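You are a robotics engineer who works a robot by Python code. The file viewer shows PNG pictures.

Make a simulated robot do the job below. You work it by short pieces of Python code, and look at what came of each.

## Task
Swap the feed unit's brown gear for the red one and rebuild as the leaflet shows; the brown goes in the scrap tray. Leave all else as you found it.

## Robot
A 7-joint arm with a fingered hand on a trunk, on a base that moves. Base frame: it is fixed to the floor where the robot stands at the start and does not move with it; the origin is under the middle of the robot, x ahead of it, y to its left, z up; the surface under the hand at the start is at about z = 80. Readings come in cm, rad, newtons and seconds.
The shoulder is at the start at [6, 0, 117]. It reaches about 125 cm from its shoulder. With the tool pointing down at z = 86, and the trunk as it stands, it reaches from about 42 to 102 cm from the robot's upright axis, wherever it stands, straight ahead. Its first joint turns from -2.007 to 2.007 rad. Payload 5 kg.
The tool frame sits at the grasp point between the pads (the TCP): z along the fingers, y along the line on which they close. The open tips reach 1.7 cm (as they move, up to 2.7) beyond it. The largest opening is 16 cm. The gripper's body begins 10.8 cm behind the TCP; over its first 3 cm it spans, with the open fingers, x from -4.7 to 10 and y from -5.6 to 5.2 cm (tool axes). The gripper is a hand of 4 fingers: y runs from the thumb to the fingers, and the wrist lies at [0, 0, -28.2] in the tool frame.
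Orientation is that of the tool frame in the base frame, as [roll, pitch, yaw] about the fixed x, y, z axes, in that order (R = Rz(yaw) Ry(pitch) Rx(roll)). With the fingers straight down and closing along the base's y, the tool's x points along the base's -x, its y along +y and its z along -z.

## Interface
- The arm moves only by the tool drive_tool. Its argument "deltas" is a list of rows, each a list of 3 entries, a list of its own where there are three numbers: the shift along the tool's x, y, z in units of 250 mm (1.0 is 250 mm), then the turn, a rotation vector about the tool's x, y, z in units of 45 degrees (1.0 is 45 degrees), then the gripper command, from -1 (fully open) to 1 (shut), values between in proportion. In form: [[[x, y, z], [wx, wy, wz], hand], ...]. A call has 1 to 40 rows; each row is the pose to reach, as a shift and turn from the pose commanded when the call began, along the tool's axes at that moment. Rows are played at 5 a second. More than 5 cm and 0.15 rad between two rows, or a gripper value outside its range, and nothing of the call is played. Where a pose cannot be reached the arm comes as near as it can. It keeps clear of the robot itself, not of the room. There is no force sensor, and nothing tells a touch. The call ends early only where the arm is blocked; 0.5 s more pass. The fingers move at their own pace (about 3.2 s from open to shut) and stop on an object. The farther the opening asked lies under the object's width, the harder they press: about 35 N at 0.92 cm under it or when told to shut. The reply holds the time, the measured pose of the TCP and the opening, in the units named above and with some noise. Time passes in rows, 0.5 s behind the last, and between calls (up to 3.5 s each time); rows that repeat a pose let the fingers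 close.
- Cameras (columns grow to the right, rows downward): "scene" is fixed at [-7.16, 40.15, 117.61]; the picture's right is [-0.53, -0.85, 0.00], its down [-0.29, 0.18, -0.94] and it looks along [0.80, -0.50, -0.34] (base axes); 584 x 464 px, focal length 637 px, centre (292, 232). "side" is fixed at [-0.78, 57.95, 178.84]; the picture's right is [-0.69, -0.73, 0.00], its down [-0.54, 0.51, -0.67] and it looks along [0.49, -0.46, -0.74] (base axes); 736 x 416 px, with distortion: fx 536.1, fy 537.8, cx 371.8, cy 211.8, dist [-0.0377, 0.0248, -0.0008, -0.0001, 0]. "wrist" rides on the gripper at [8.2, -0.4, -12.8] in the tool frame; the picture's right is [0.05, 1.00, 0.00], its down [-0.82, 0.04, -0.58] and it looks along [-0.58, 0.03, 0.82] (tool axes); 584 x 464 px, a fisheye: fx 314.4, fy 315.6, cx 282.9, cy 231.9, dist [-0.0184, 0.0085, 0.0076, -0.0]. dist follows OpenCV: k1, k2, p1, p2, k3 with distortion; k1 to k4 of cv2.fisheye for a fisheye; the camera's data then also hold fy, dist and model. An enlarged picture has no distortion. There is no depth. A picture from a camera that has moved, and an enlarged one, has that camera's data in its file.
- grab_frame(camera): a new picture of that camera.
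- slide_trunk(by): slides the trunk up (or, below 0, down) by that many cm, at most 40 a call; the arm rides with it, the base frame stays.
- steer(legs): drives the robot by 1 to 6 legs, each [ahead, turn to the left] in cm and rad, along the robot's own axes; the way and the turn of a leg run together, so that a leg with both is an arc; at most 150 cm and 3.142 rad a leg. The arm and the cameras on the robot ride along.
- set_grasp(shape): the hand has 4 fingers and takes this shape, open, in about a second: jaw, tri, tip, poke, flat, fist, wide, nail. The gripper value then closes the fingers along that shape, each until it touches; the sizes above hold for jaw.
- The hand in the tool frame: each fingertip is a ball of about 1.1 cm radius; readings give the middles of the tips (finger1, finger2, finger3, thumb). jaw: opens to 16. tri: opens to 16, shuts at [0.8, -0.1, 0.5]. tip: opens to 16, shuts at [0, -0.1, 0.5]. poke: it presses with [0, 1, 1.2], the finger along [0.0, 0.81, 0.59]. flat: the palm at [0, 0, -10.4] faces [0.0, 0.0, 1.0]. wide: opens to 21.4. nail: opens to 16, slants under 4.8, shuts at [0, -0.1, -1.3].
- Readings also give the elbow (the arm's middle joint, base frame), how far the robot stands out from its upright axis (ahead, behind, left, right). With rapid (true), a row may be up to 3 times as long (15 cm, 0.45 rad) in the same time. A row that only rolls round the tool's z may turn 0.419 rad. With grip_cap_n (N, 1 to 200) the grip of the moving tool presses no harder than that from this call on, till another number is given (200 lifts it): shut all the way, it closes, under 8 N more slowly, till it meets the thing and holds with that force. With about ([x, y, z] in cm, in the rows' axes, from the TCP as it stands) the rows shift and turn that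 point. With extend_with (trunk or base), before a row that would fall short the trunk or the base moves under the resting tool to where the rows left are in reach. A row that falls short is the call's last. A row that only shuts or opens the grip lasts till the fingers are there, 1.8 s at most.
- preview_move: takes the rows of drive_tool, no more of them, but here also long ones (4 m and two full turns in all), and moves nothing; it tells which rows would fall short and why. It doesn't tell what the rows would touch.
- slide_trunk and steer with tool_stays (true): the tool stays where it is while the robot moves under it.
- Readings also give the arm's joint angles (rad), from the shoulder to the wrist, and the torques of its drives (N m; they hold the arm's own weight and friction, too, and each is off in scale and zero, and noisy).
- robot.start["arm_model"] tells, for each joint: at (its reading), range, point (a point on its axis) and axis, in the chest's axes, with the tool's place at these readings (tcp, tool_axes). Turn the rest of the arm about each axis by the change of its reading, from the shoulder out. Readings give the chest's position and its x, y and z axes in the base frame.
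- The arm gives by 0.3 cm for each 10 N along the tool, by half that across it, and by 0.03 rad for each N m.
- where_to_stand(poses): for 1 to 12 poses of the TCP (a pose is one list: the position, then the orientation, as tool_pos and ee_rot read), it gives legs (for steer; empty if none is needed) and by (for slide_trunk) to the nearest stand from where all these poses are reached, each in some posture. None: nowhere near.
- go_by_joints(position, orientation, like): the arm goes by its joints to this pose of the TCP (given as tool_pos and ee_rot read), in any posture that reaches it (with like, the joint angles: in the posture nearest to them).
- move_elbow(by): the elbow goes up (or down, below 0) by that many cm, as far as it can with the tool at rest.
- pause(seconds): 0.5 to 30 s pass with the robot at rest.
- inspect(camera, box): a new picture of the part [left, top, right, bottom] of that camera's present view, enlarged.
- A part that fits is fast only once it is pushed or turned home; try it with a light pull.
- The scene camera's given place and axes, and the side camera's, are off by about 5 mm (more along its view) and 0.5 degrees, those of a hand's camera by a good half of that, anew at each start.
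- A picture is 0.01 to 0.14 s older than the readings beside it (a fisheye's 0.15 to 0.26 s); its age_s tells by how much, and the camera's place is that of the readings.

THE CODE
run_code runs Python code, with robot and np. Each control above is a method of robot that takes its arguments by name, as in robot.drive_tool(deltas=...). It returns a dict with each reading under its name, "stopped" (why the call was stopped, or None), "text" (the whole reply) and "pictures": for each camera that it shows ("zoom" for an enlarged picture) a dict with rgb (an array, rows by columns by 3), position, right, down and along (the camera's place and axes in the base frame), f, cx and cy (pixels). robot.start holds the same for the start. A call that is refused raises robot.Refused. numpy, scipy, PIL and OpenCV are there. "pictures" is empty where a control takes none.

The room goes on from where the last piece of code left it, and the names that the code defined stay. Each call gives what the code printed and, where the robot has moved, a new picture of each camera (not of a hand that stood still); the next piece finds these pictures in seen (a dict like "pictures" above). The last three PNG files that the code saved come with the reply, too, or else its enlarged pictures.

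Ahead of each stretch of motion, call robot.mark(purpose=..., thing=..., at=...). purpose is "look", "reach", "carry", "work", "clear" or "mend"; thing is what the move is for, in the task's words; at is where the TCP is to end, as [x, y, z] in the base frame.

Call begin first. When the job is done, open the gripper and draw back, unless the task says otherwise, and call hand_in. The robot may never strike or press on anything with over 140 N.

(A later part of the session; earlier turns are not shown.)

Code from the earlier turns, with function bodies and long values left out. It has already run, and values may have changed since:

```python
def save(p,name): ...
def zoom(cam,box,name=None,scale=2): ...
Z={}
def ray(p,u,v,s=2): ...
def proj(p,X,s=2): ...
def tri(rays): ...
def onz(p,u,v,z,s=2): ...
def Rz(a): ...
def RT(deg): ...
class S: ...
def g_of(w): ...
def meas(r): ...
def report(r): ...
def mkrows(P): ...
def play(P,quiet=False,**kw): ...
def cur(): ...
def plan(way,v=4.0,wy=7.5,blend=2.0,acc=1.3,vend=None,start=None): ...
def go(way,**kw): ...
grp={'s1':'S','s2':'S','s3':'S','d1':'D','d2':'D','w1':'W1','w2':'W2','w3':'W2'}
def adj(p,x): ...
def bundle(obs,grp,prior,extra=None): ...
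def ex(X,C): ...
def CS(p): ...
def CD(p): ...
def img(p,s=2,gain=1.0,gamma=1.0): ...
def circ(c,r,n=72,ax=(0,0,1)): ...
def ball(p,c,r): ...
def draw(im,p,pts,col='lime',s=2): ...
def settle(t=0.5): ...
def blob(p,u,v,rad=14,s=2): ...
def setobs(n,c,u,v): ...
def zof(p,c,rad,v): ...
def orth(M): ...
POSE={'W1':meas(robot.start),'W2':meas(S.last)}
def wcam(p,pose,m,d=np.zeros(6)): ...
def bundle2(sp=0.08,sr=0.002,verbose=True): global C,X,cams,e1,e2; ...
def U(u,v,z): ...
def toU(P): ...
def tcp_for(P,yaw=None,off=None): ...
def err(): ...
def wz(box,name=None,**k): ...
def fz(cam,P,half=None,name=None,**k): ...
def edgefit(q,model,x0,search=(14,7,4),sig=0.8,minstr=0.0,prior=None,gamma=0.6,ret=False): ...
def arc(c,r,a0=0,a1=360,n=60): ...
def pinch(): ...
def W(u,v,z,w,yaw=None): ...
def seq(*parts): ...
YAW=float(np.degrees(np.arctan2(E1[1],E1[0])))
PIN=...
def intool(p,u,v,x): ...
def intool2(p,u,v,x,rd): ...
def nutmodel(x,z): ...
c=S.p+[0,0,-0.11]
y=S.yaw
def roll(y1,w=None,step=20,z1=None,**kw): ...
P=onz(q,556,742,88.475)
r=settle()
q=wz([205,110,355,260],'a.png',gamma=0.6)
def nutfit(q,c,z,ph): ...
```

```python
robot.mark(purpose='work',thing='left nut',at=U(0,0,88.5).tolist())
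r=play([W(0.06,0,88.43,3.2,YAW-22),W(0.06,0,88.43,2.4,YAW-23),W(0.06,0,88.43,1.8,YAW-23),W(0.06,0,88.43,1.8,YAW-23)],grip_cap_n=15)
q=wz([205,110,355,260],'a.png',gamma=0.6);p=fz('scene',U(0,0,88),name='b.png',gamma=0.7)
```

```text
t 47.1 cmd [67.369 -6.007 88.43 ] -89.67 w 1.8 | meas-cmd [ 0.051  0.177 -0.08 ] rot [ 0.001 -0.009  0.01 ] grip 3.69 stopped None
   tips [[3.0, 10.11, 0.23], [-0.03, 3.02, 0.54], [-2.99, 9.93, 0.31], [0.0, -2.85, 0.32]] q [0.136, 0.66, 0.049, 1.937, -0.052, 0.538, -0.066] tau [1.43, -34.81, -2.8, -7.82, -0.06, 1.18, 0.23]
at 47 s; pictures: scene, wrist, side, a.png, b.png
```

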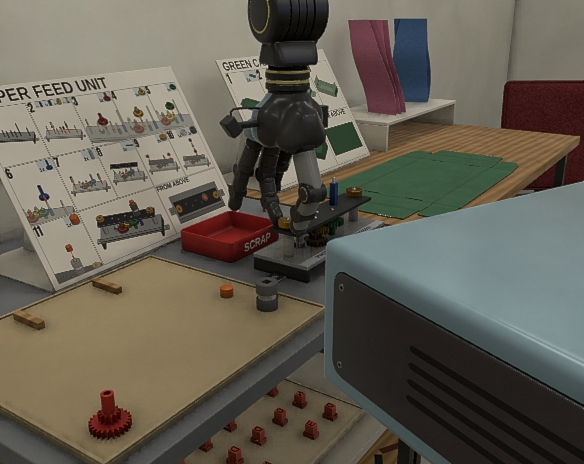

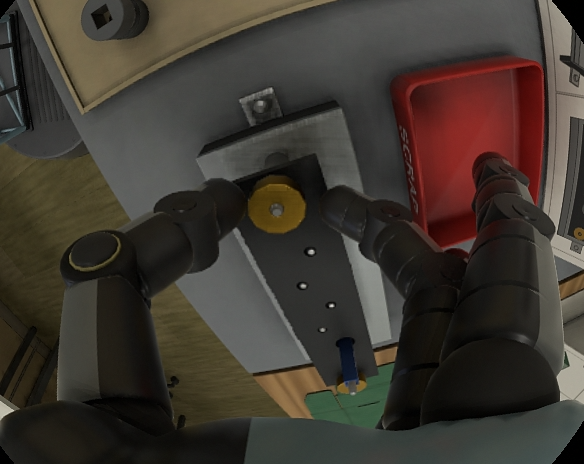

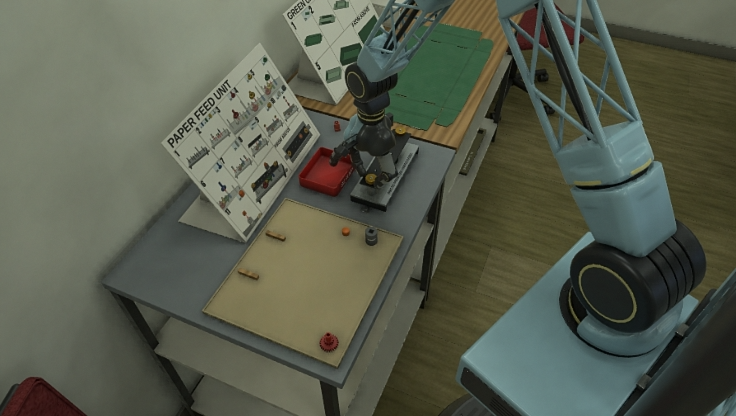

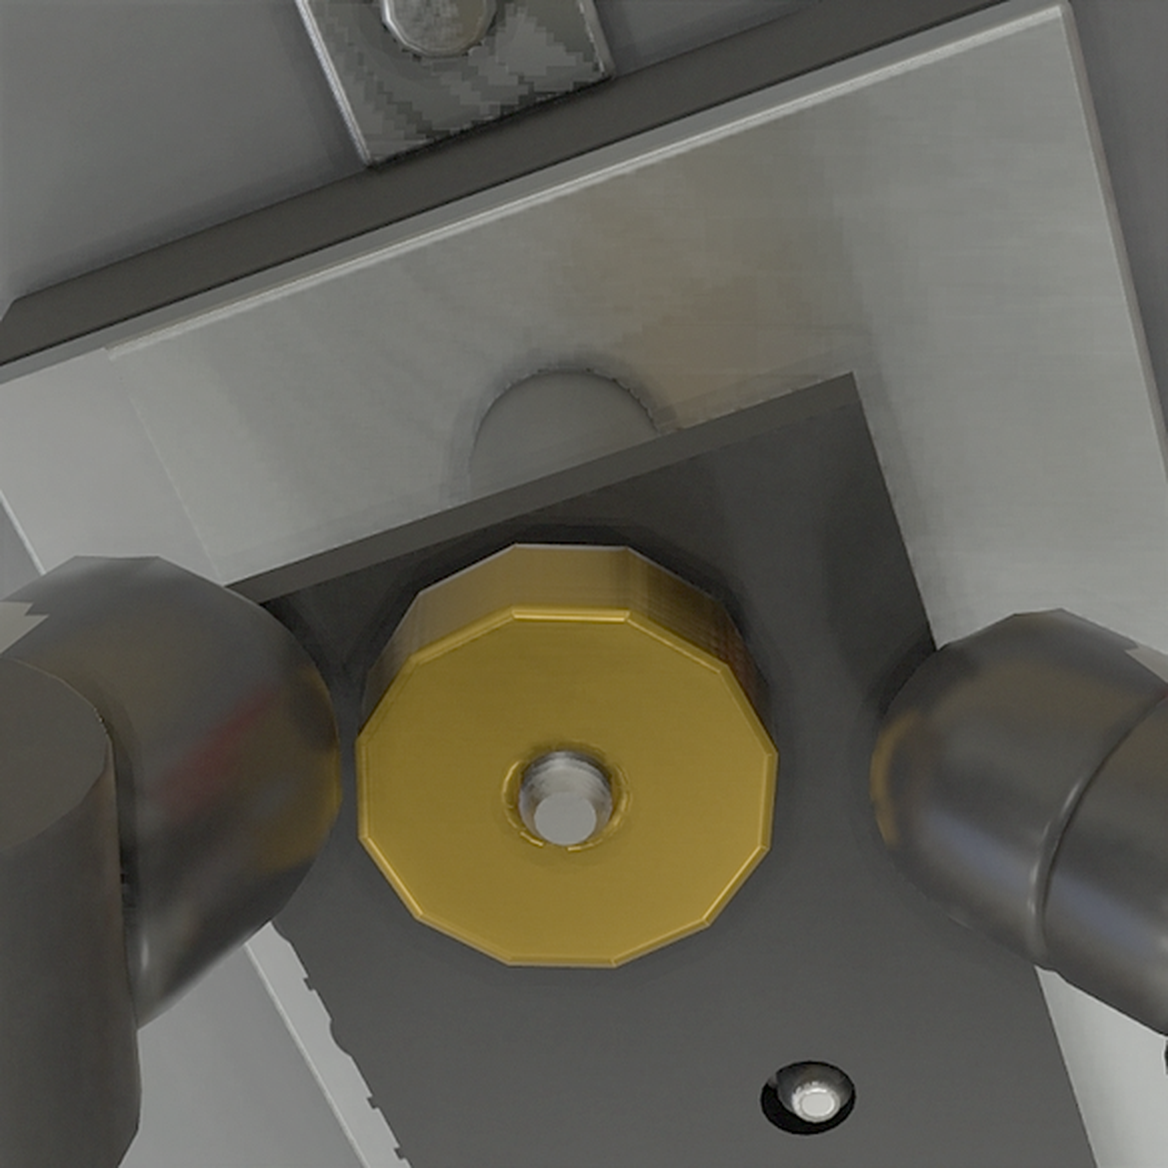

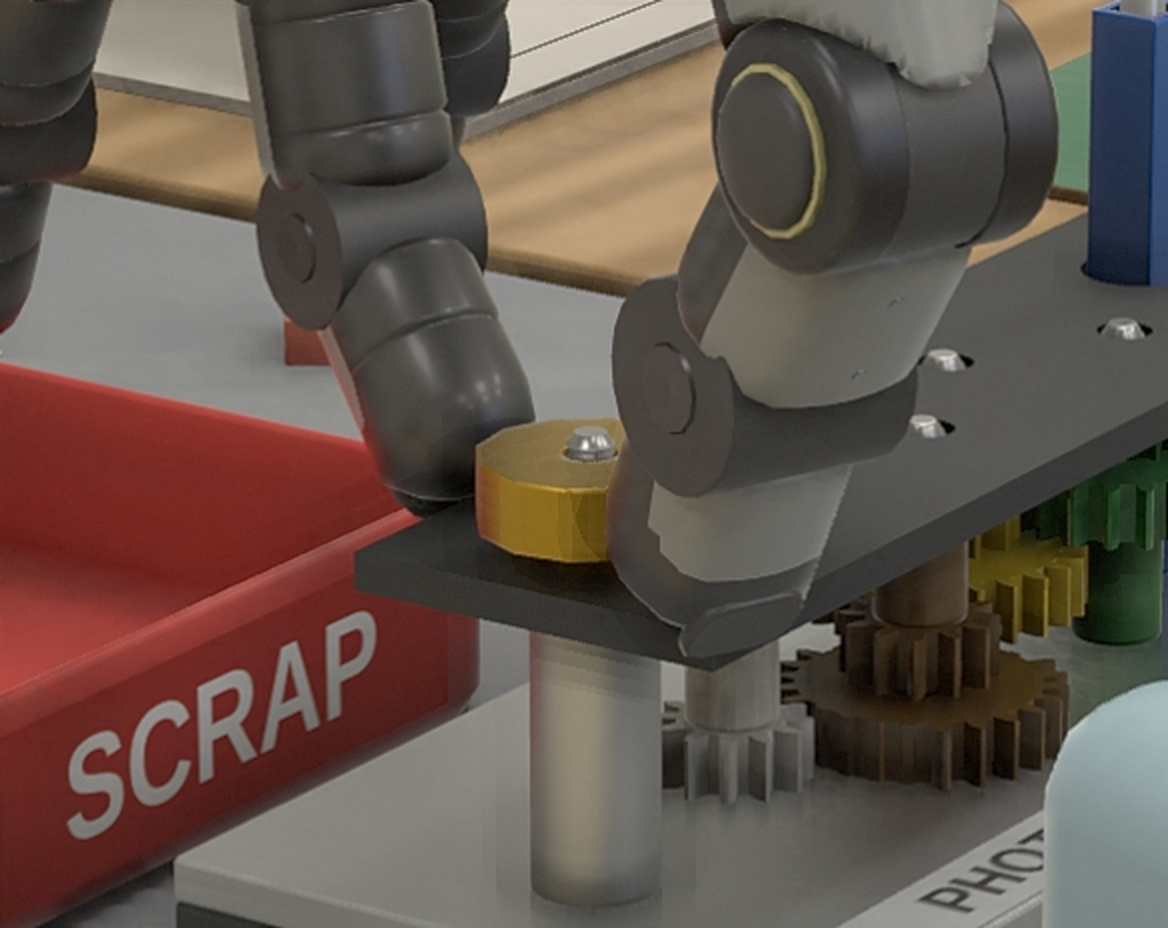

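```python
robot.mark(purpose='mend',thing='left nut',at=U(0,0,88.58).tolist())
r=play([W(0.06,0,88.52,1.8,YAW-23),W(0.06,0,88.6,1.8,YAW-23),W(0.06,0,88.6,1.8,YAW-23)])
r=settle()
q=wz([205,110,355,260],'a.png',gamma=0.6);p=fz('scene',U(0,0,88),name='b.png',gamma=0.7)
```

```text
t 47.9 cmd [67.369 -6.007 88.6  ] -89.67 w 1.8 | meas-cmd [ 0.071  0.177 -0.21 ] rot [ 0.004 -0.004  0.008] grip 3.69 stopped None
   tips [[2.97, 9.51, 0.41], [-0.03, 3.02, 0.54], [-3.03, 9.51, 0.41], [0.0, -2.85, 0.32]] q [0.136, 0.66, 0.051, 1.937, -0.052, 0.541, -0.066] tau [0.33, -36.62, -1.85, -9.6, 0.01, 0.73, 0.35]
t 48.4 cmd [67.369 -6.007 88.6  ] -89.67 w 1.8 | meas-cmd [ 0.071  0.177 -0.22 ] rot [ 0.002 -0.004  0.008] grip 3.69 stopped None
   tips [[2.97, 9.51, 0.41], [-0.03, 3.02, 0.54], [-3.03, 9.51, 0.41], [0.0, -2.85, 0.32]] q [0.136, 0.661, 0.049, 1.936, -0.052, 0.541, -0.066] tau [0.44, -37.41, -1.1, -10.78, 0.02, 0.92, 0.11]
at 48 s; pictures: scene, wrist, side, a.png, b.png
```

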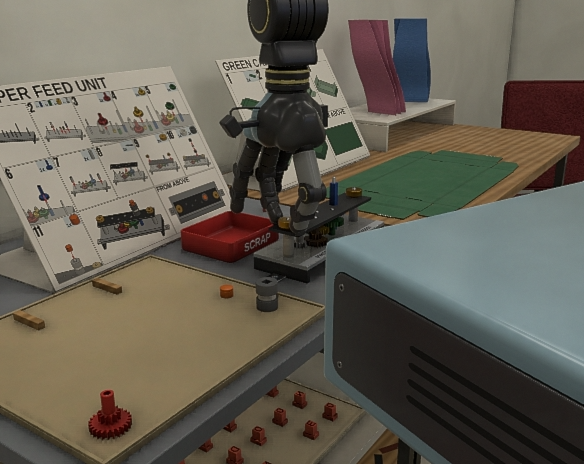

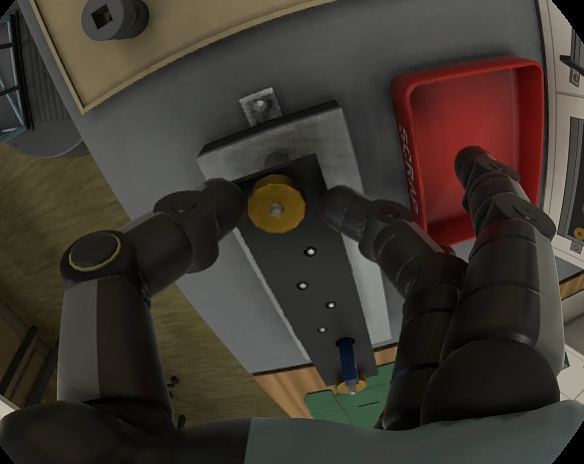

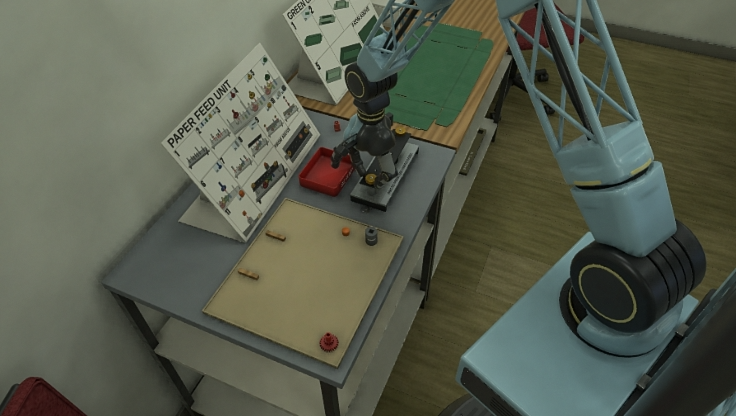

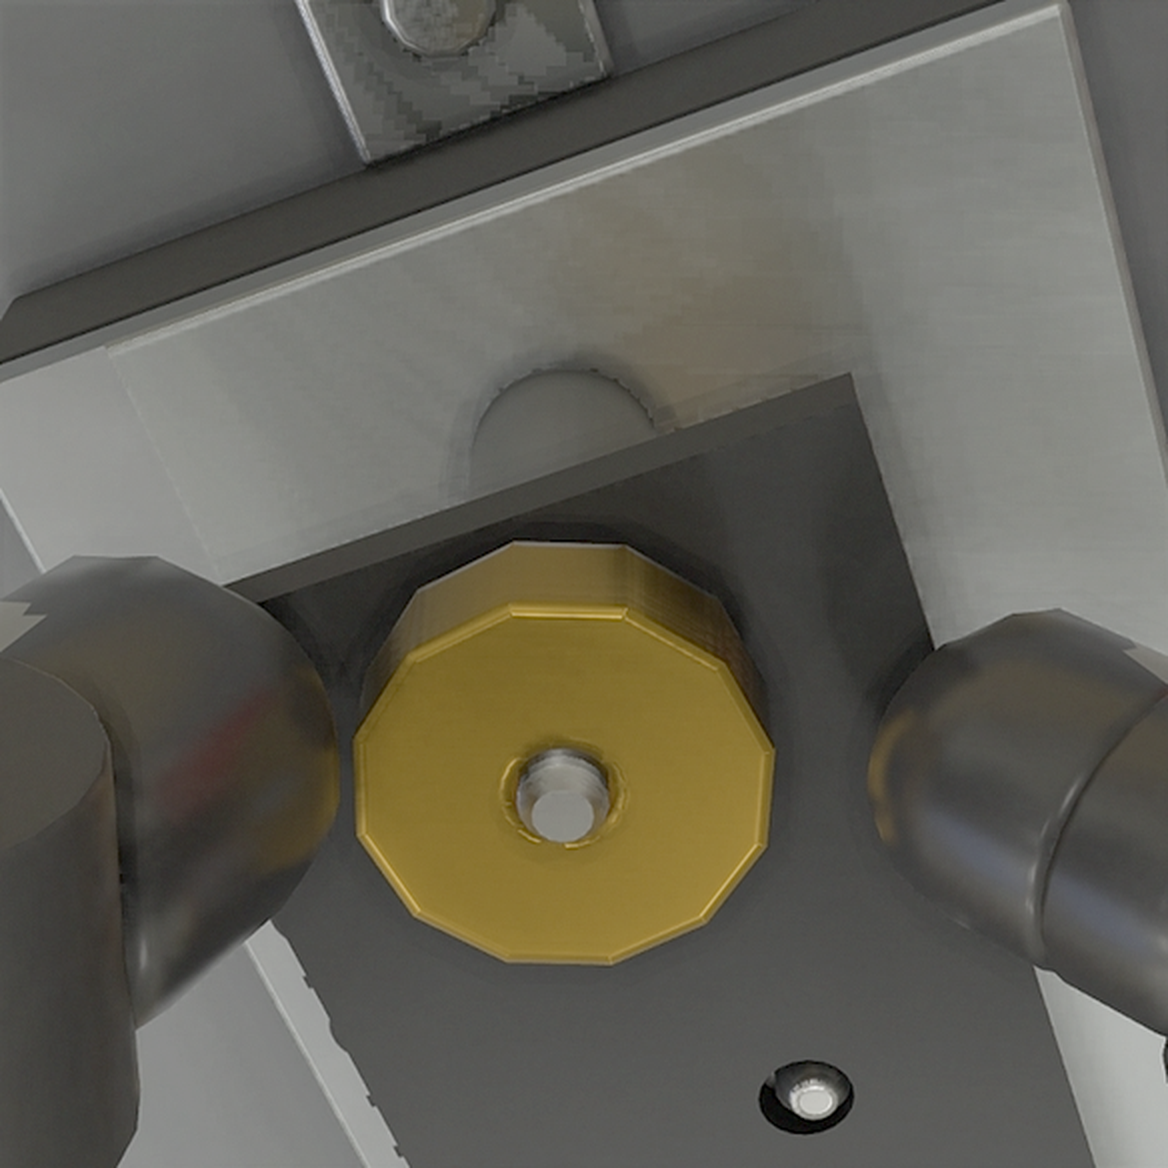

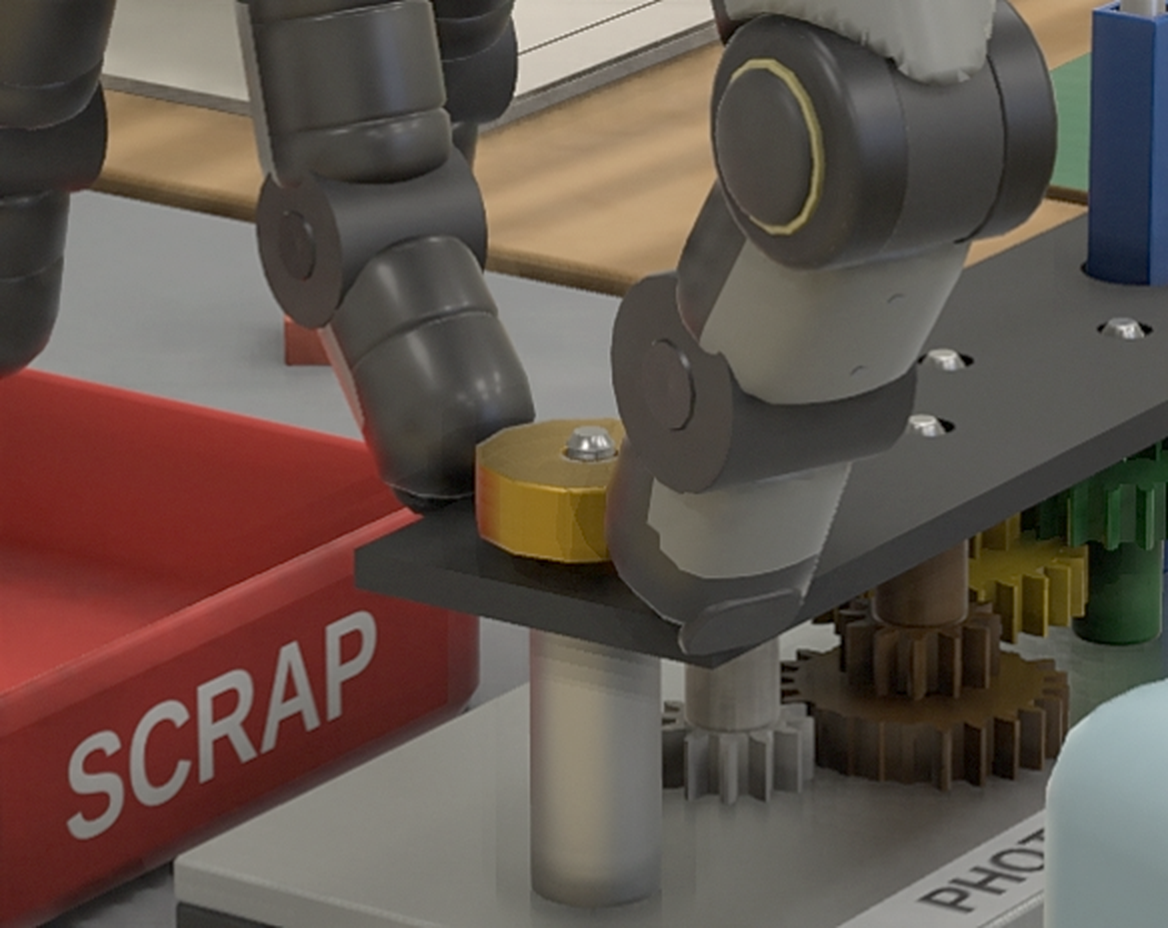

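```python
y=YAW-23
r=play([W(0.06,0,88.55,4.1,y),W(0.06,0,88.6,4.1,y),W(0.06,0,88.85,4.1,y),W(0.06,0,88.85,3.4,y),W(0.06,0,88.8,3.0,y),W(0.06,0,88.62,3.0,y),W(0.06,0,88.55,3.0,y)])
r=play([W(0.06,0,88.55,2.3,y),W(0.06,0,88.55,1.8,y),W(0.06,0,88.55,1.8,y)],grip_cap_n=14)
q=wz([205,110,355,260],'a.png',gamma=0.6);p=fz('scene',U(0,0,88),name='b.png',gamma=0.7)
```

```text
t 50.6 cmd [67.369 -6.007 88.55 ] -89.67 w 3.0 | meas-cmd [ 0.071 -0.113  0.07 ] rot [ 0.    -0.005  0.004] grip 2.99 stopped None
   tips [[3.02, 12.19, -1.24], [-0.03, 2.54, 0.63], [-3.01, 12.5, -1.42], [0.01, -2.82, 0.33]] q [0.136, 0.658, 0.047, 1.937, -0.054, 0.545, -0.065] tau [-1.82, -36.43, -0.22, -10.9, 0.32, -0.29, -0.03]
t 51.9 cmd [67.369 -6.007 88.55 ] -89.67 w 1.8 | meas-cmd [ 0.051 -0.023 -0.08 ] rot [-0.     0.002  0.007] grip 2.62 stopped None
   tips [[2.93, 10.74, -0.12], [0.04, 2.13, 0.54], [-2.96, 10.38, 0.08], [0.04, -2.48, 0.43]] q [0.136, 0.66, 0.047, 1.934, -0.054, 0.55, -0.065] tau [-0.16, -37.51, 0.75, -9.39, 0.33, 0.07, 0.12]
at 52 s; pictures: scene, wrist, side, a.png, b.png
```

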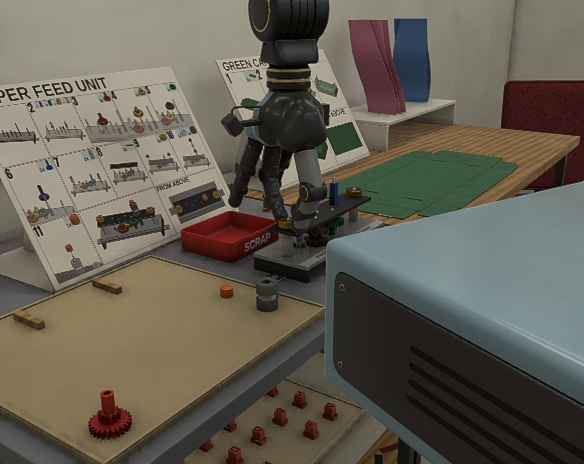

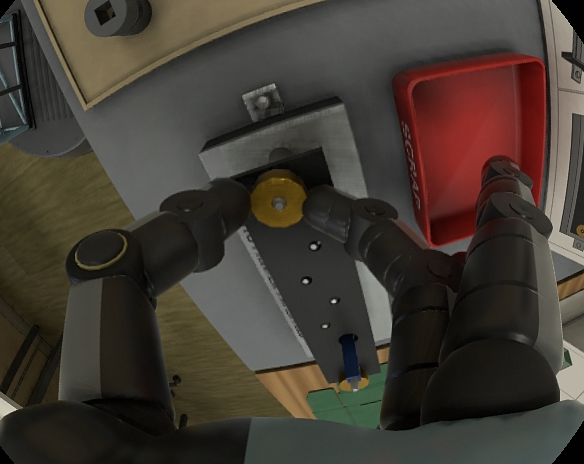

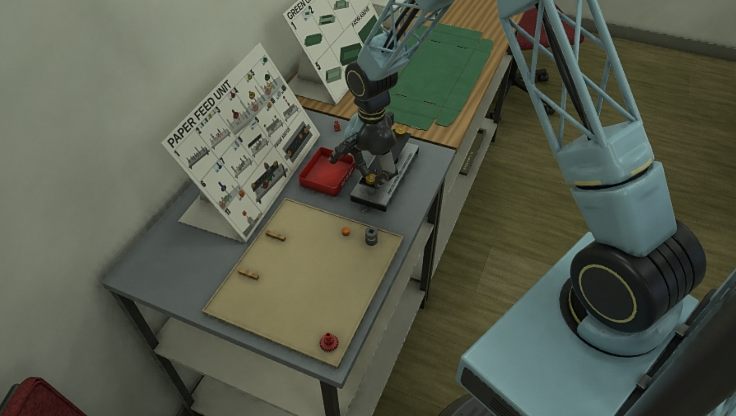

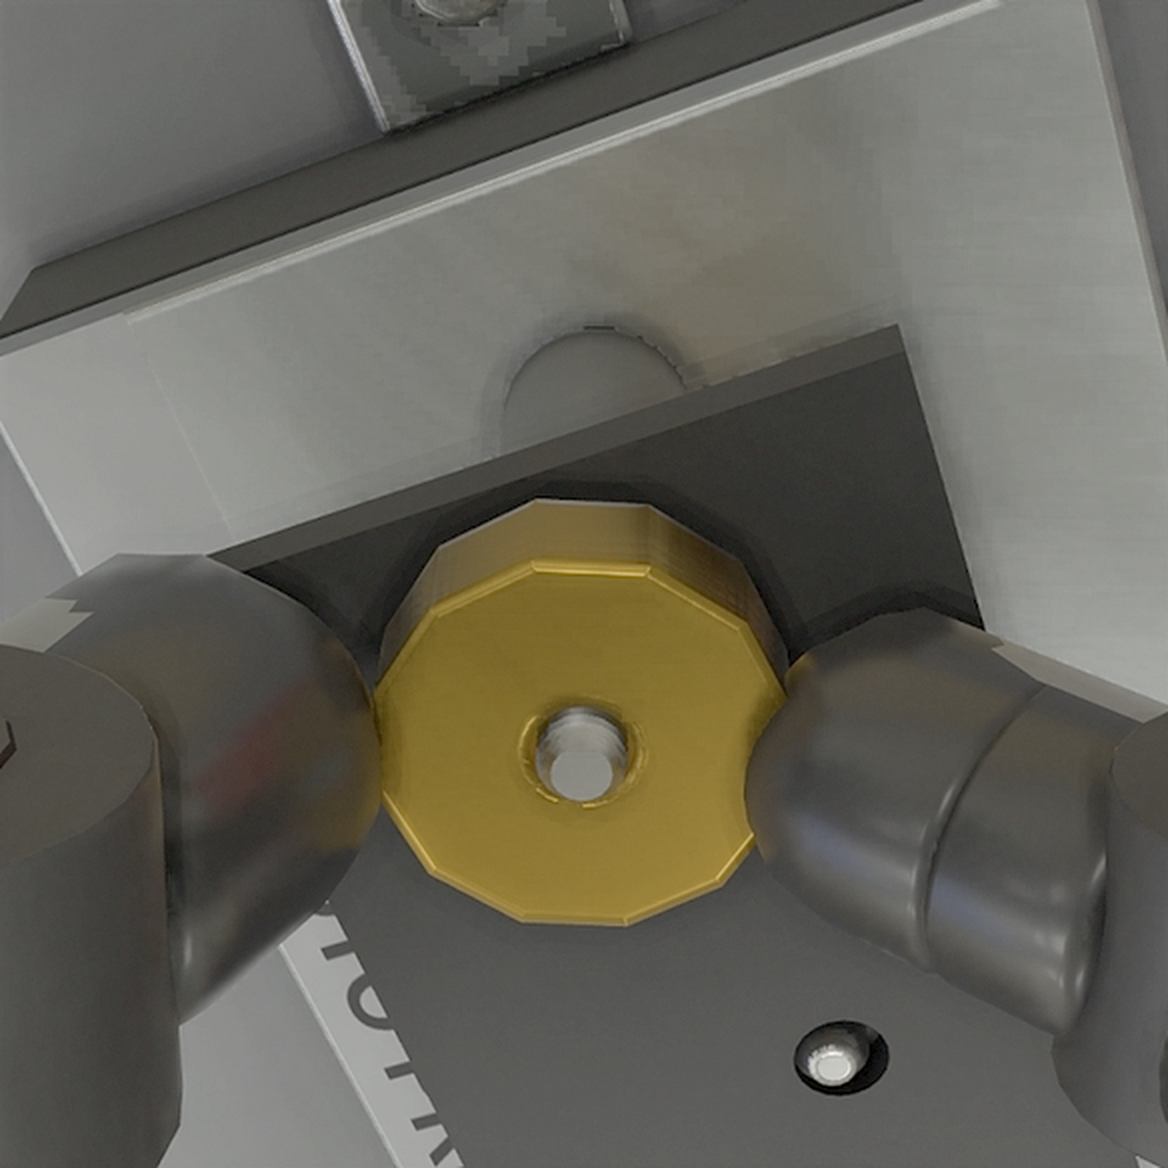

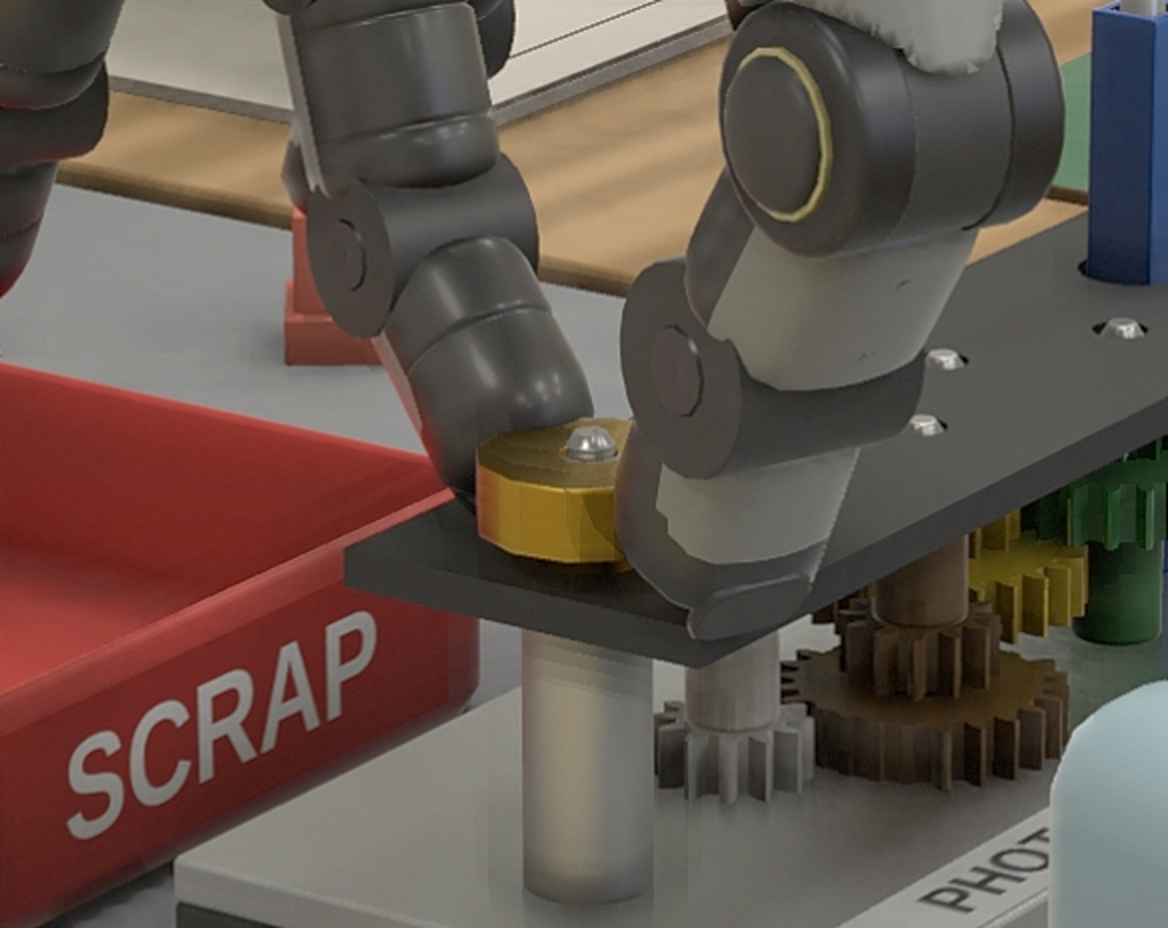

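```python
y=YAW-23
r=play([W(0.03,0,88.6,3.2,y),W(0.03,0,88.76,3.2,y),W(0.03,0,88.76,3.1,y),W(0.03,0,88.74,2.3,y),W(0.03,0,88.72,1.9,y),W(0.03,0,88.72,1.9,y)],grip_cap_n=10)
q=wz([205,110,355,260],'a.png',gamma=0.6);p=fz('scene',U(0,0,88),name='b.png',gamma=0.7)
```

```text
t 54.5 cmd [67.357 -5.98  88.72 ] -89.67 w 1.9 | meas-cmd [-0.007 -0.05  -0.09 ] rot [-0.001 -0.003  0.004] grip 2.35 stopped None
   tips [[2.93, 10.17, 0.2], [-0.09, 2.13, 0.54], [-3.01, 9.98, 0.26], [-0.03, -2.29, 0.44]] q [0.134, 0.654, 0.047, 1.937, -0.052, 0.548, -0.063] tau [1.0, -35.58, -1.73, -10.57, -0.16, 0.19, 0.21]
at 55 s; pictures: scene, wrist, side, a.png, b.png
```

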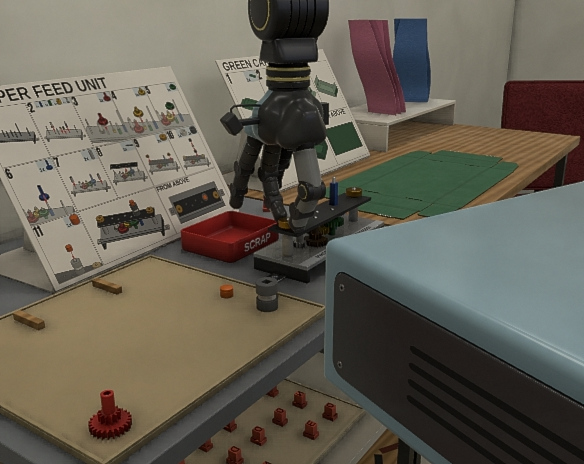

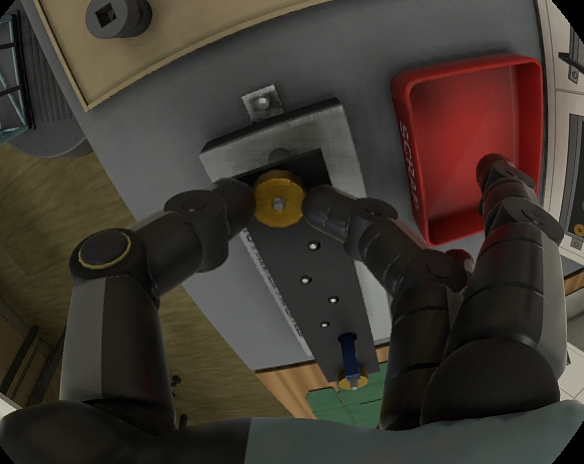

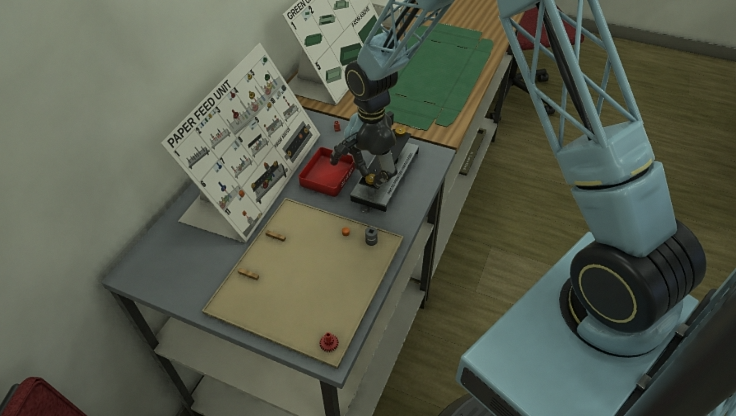

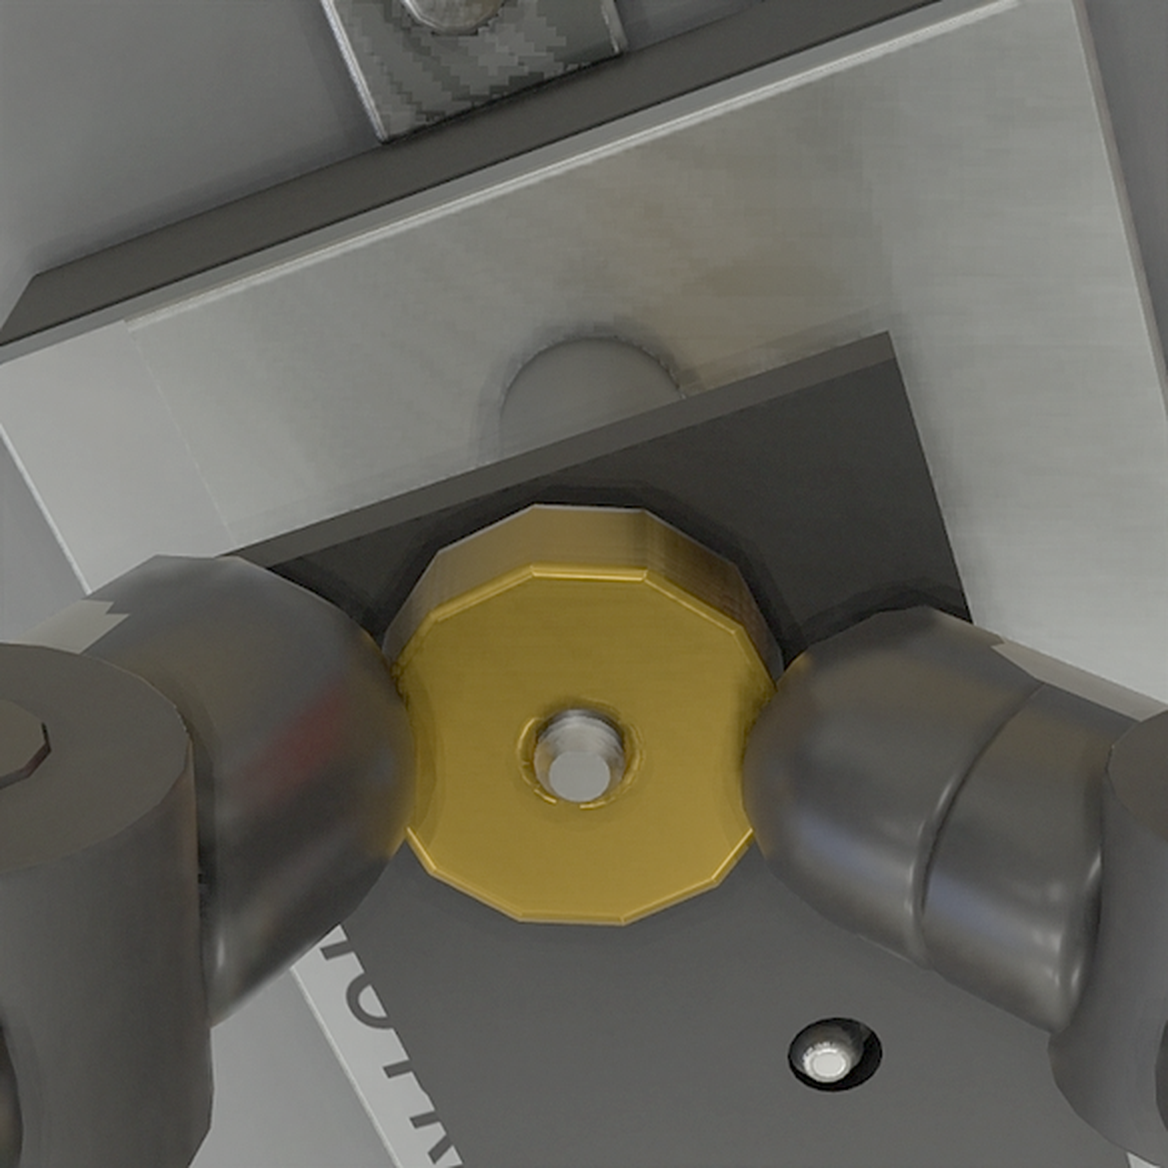

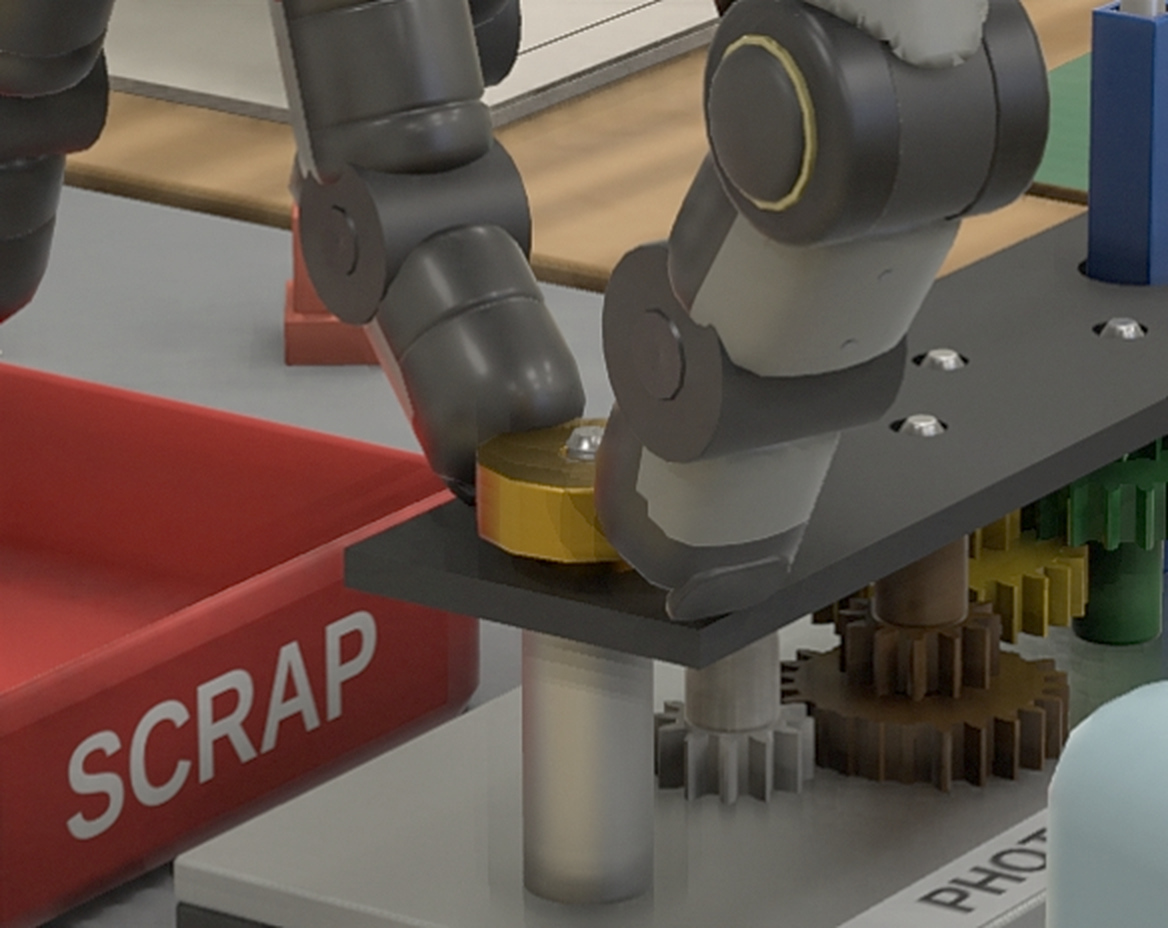

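```python
robot.mark(purpose='work',thing='left nut',at=U(0,0,88.75).tolist())
r=roll(YAW+157,step=16)
r=settle()
q=wz([205,110,355,260],'a.png',gamma=0.6);p=fz('scene',U(0,0,88),name='b.png',gamma=0.7);print(r['text'])
```

```text
t 57.7 cmd [67.357 -5.98  88.72 ] 90.33 w 1.9 | meas-cmd [-0.017 -0.05  -0.05 ] rot [-0.001 -0.003  0.008] grip 2.33 stopped None
   tips [[2.97, 9.55, 0.54], [0.0, 2.07, 0.43], [-2.99, 9.65, 0.44], [-0.03, -2.29, 0.44]] q [0.7, 0.833, 0.796, 1.937, -0.878, 0.761, -2.538] tau [2.13, -34.68, 5.55, -8.73, -0.39, 1.08, 0.06]
t 58.2 cmd [67.357 -5.98  88.72 ] 90.33 w 1.9 | meas-cmd [-0.017 -0.05  -0.04 ] rot [-0.001 -0.003  0.008] grip 2.33 stopped None
   tips [[2.97, 9.55, 0.54], [0.0, 2.07, 0.43], [-2.99, 9.65, 0.44], [-0.03, -2.29, 0.44]] q [0.7, 0.833, 0.796, 1.937, -0.878, 0.759, -2.538] tau [1.84, -34.76, 6.19, -10.16, -0.29, 0.87, 0.07]
time_s: 58.2
tool_pos: [67.34, -6.03, 88.68]
ee_rot: [-3.139, -0.001, -1.557]
grip_width: 2.33
shape: tip
fingertips: [[2.97, 9.55, 0.54], [0.0, 2.07, 0.43], [-2.99, 9.65, 0.44], [-0.03, -2.29, 0.44]]
joint angles: [0.7, 0.833, 0.796, 1.937, -0.878, 0.759, -2.538]
joint torques: [1.84, -34.76, 6.19, -10.16, -0.29, 0.87, 0.07]
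elbow: [38.03, -22.61, 148.36]
trunk travel left (down, up): [-52.5, 46.5]
robot x, y, heading: [-0.54, 0.02, -0.001]
stands out: [75.2, 31.0, 35.0, 35.0]
chest position: [-0.02, -0.02, 117.09]
chest axes: [[1.0, 0.0, -0.0001], [0.0, 1.0, -0.0002], [0.0001, 0.0002, 1.0]]
at 58 s; pictures: scene, wrist, side, a.png, b.png
```

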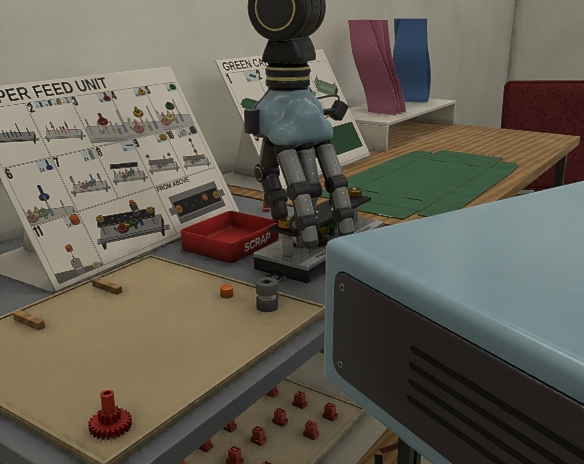

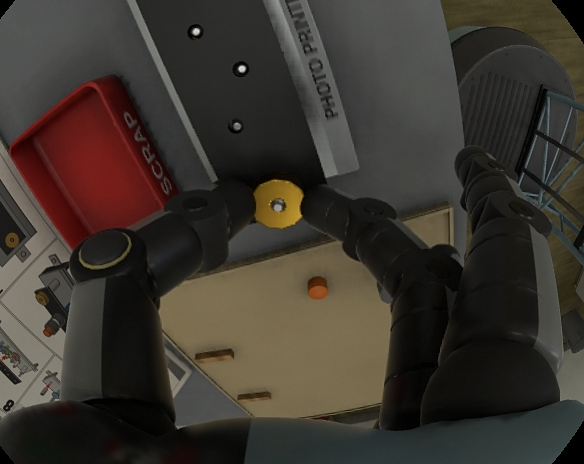

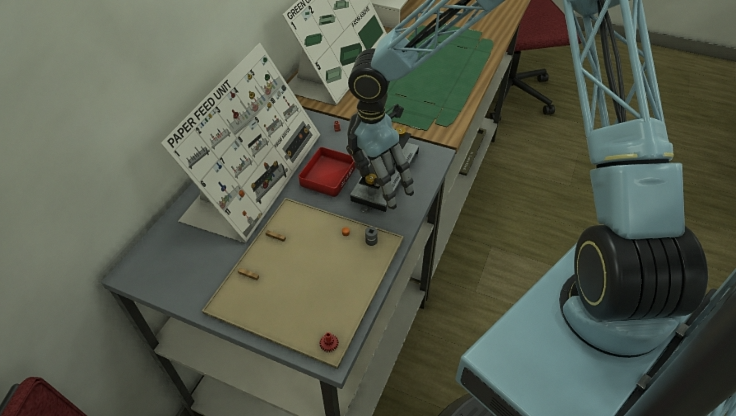

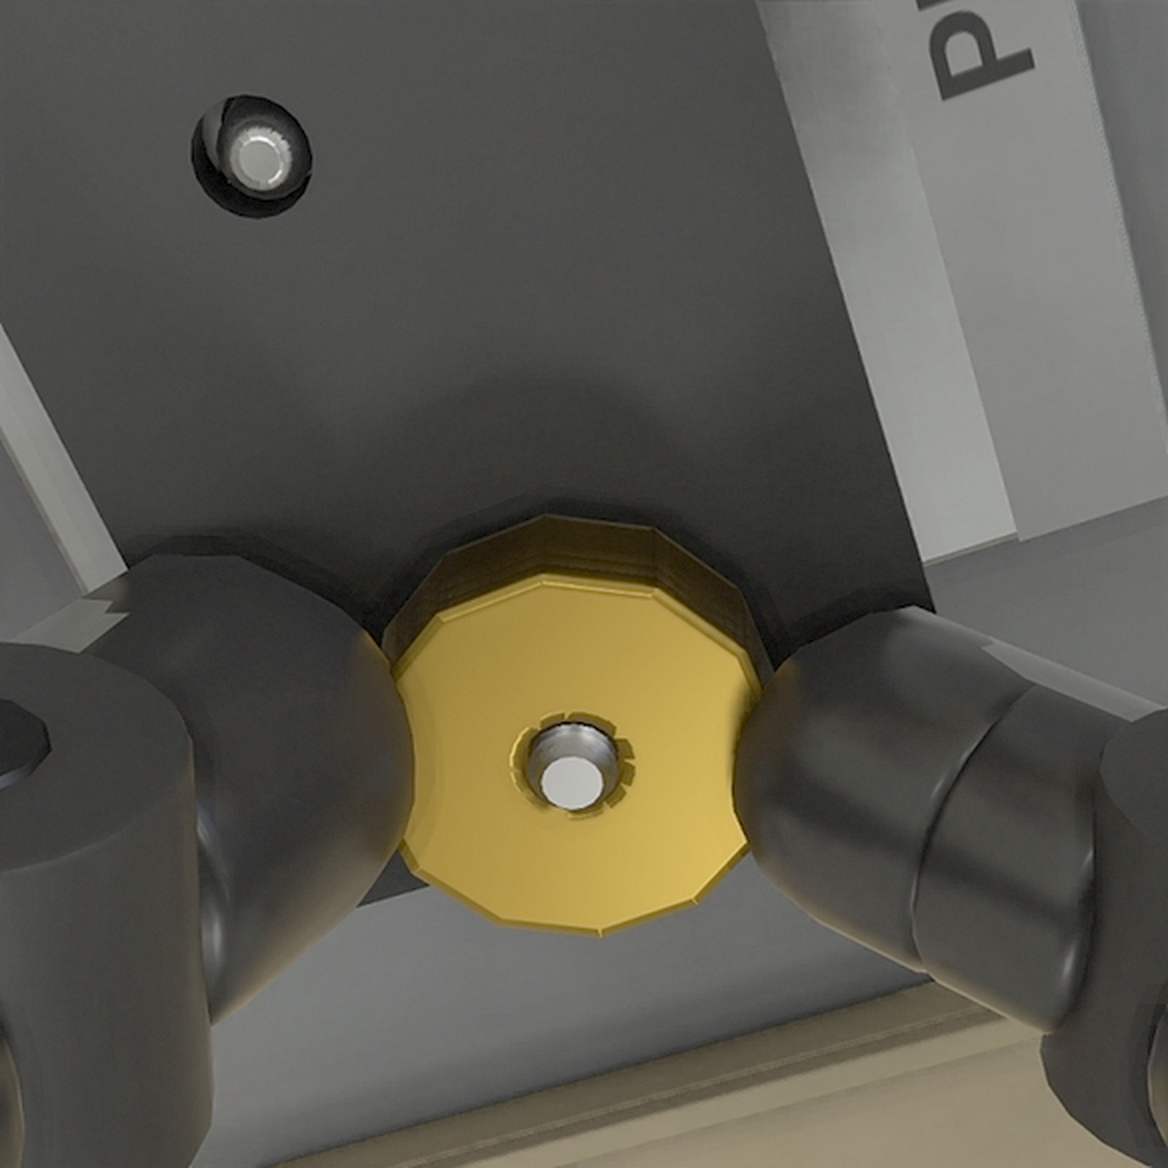

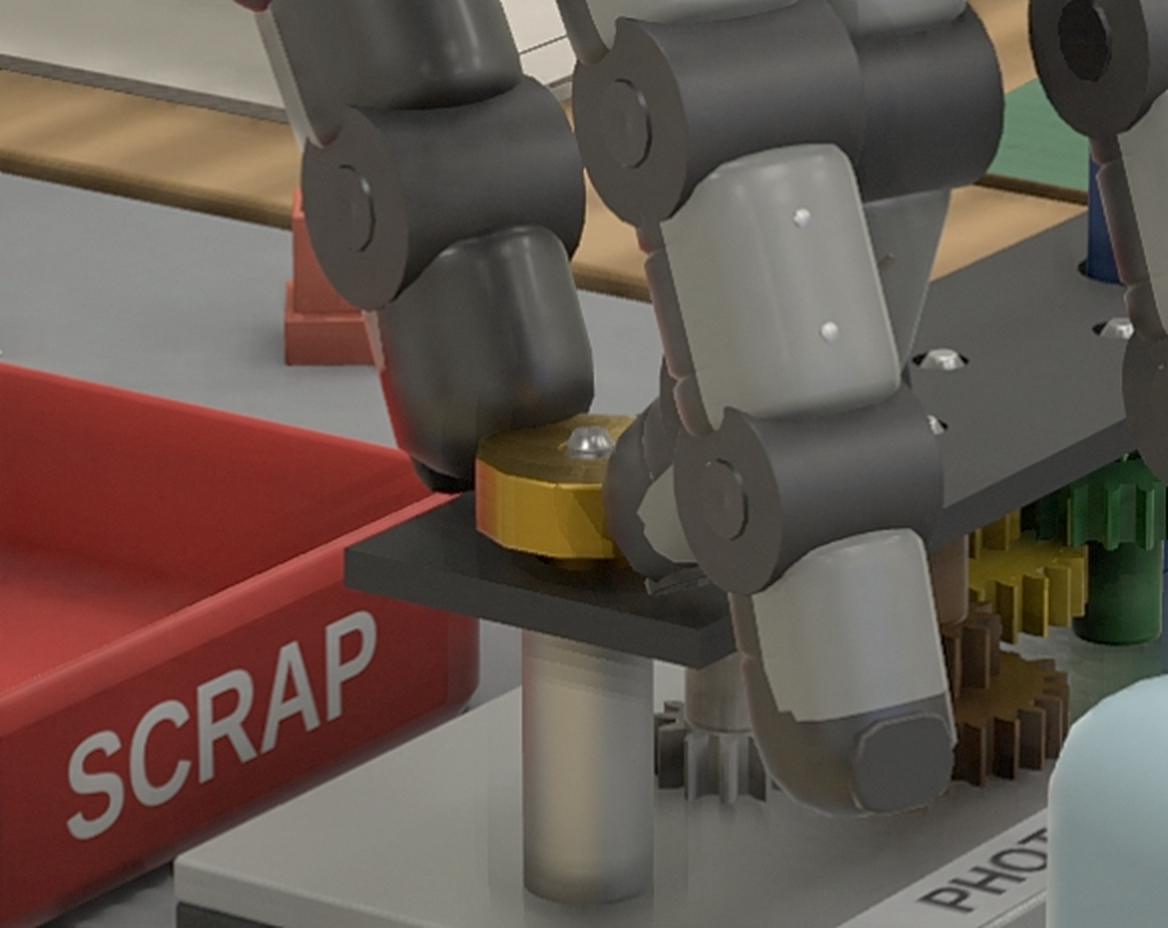

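```python
def yawprofile(L,step=22,acc=9.0):
    ss=np.linspace(0,L,1000);vv=np.minimum(step,np.minimum(np.sqrt(2*acc*(ss+.5)),np.sqrt(2*acc*(L-ss+.5))))
    tt=np.r_[0,np.cumsum(np.diff(ss)/(0.5*(vv[1:]+vv[:-1])))];n=int(np.ceil(tt[-1]));return np.interp(np.arange(1,n+1)/n*tt[-1],tt,ss)/L
def sstep(x): x=np.clip(x,0,1);return x*x*(3-2*x)
def windback(uv,y1,z1,hop=3.0,wo=3.6,step=23):
    y0=S.yaw;z0=S.p[2];u0,v0,_=toU(S.p)
    rows=[W(u0,v0,z0,wo,y0),W(u0,v0,z0+0.25,wo,y0)]
    f=yawprofile(abs(y1-y0),step);n=len(f)
    for i,a in enumerate(f):
        h=min(sstep((i+1)/5.0),sstep((n-1-i)/5.0));zb=(z0+0.25)*(1-a)+(z1+0.25)*a
        rows.append(W(u0+(uv[0]-u0)*a,v0+(uv[1]-v0)*a,zb+h*hop,wo-(wo-3.2)*(i>=n-3),y0+(y1-y0)*a))
    rows.append(W(*uv,z1+0.05,3.2,y1));rows.append(W(*uv,z1,3.2,y1))
    return play(rows,rapid=True)
def grip(w=1.9,n=10,k=3):
    return play([[*S.p,S.yaw,max(w,S.w-0.9)]]+[[*S.p,S.yaw,w]]*(k-1),grip_cap_n=n)
def turn(y1,dz,step=20,pull=0.0):
    y0=S.yaw;z0=S.p[2];f=yawprofile(abs(y1-y0),step)
    return play([[S.p[0],S.p[1],z0+dz*a+pull*sstep((a-0.8)/0.2),y0+(y1-y0)*a,S.w] for a in f],rapid=True)
def nutlook(n):
    q=wz([205,110,355,260],'a.png',gamma=0.6);p=fz('scene',U(*PIN[n][:2],88),name='b.png',gamma=0.7);return q,p
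robot.mark(purpose='work',thing='left nut',at=U(0,0,88.75).tolist())
r=windback((0.03,0),YAW-207,88.74)
q,p=nutlook('nutL')
```

```text
t 63.9 cmd [67.357 -5.98  88.74 ] -273.67 w 3.2 | meas-cmd [ 0.043 -0.04  -0.15 ] rot [0.005 0.    0.003] grip 3.12 stopped None
   tips [[3.02, 12.35, -1.37], [0.01, 2.56, 0.77], [-3.06, 12.41, -1.52], [-0.04, -2.89, 0.43]] q [-0.415, 0.777, -0.668, 1.932, 0.75, 0.7, 2.485] tau [0.22, -35.54, -7.79, -9.37, 0.05, -0.02, 0.04]
at 64 s; pictures: scene, wrist, side, a.png, b.png
```

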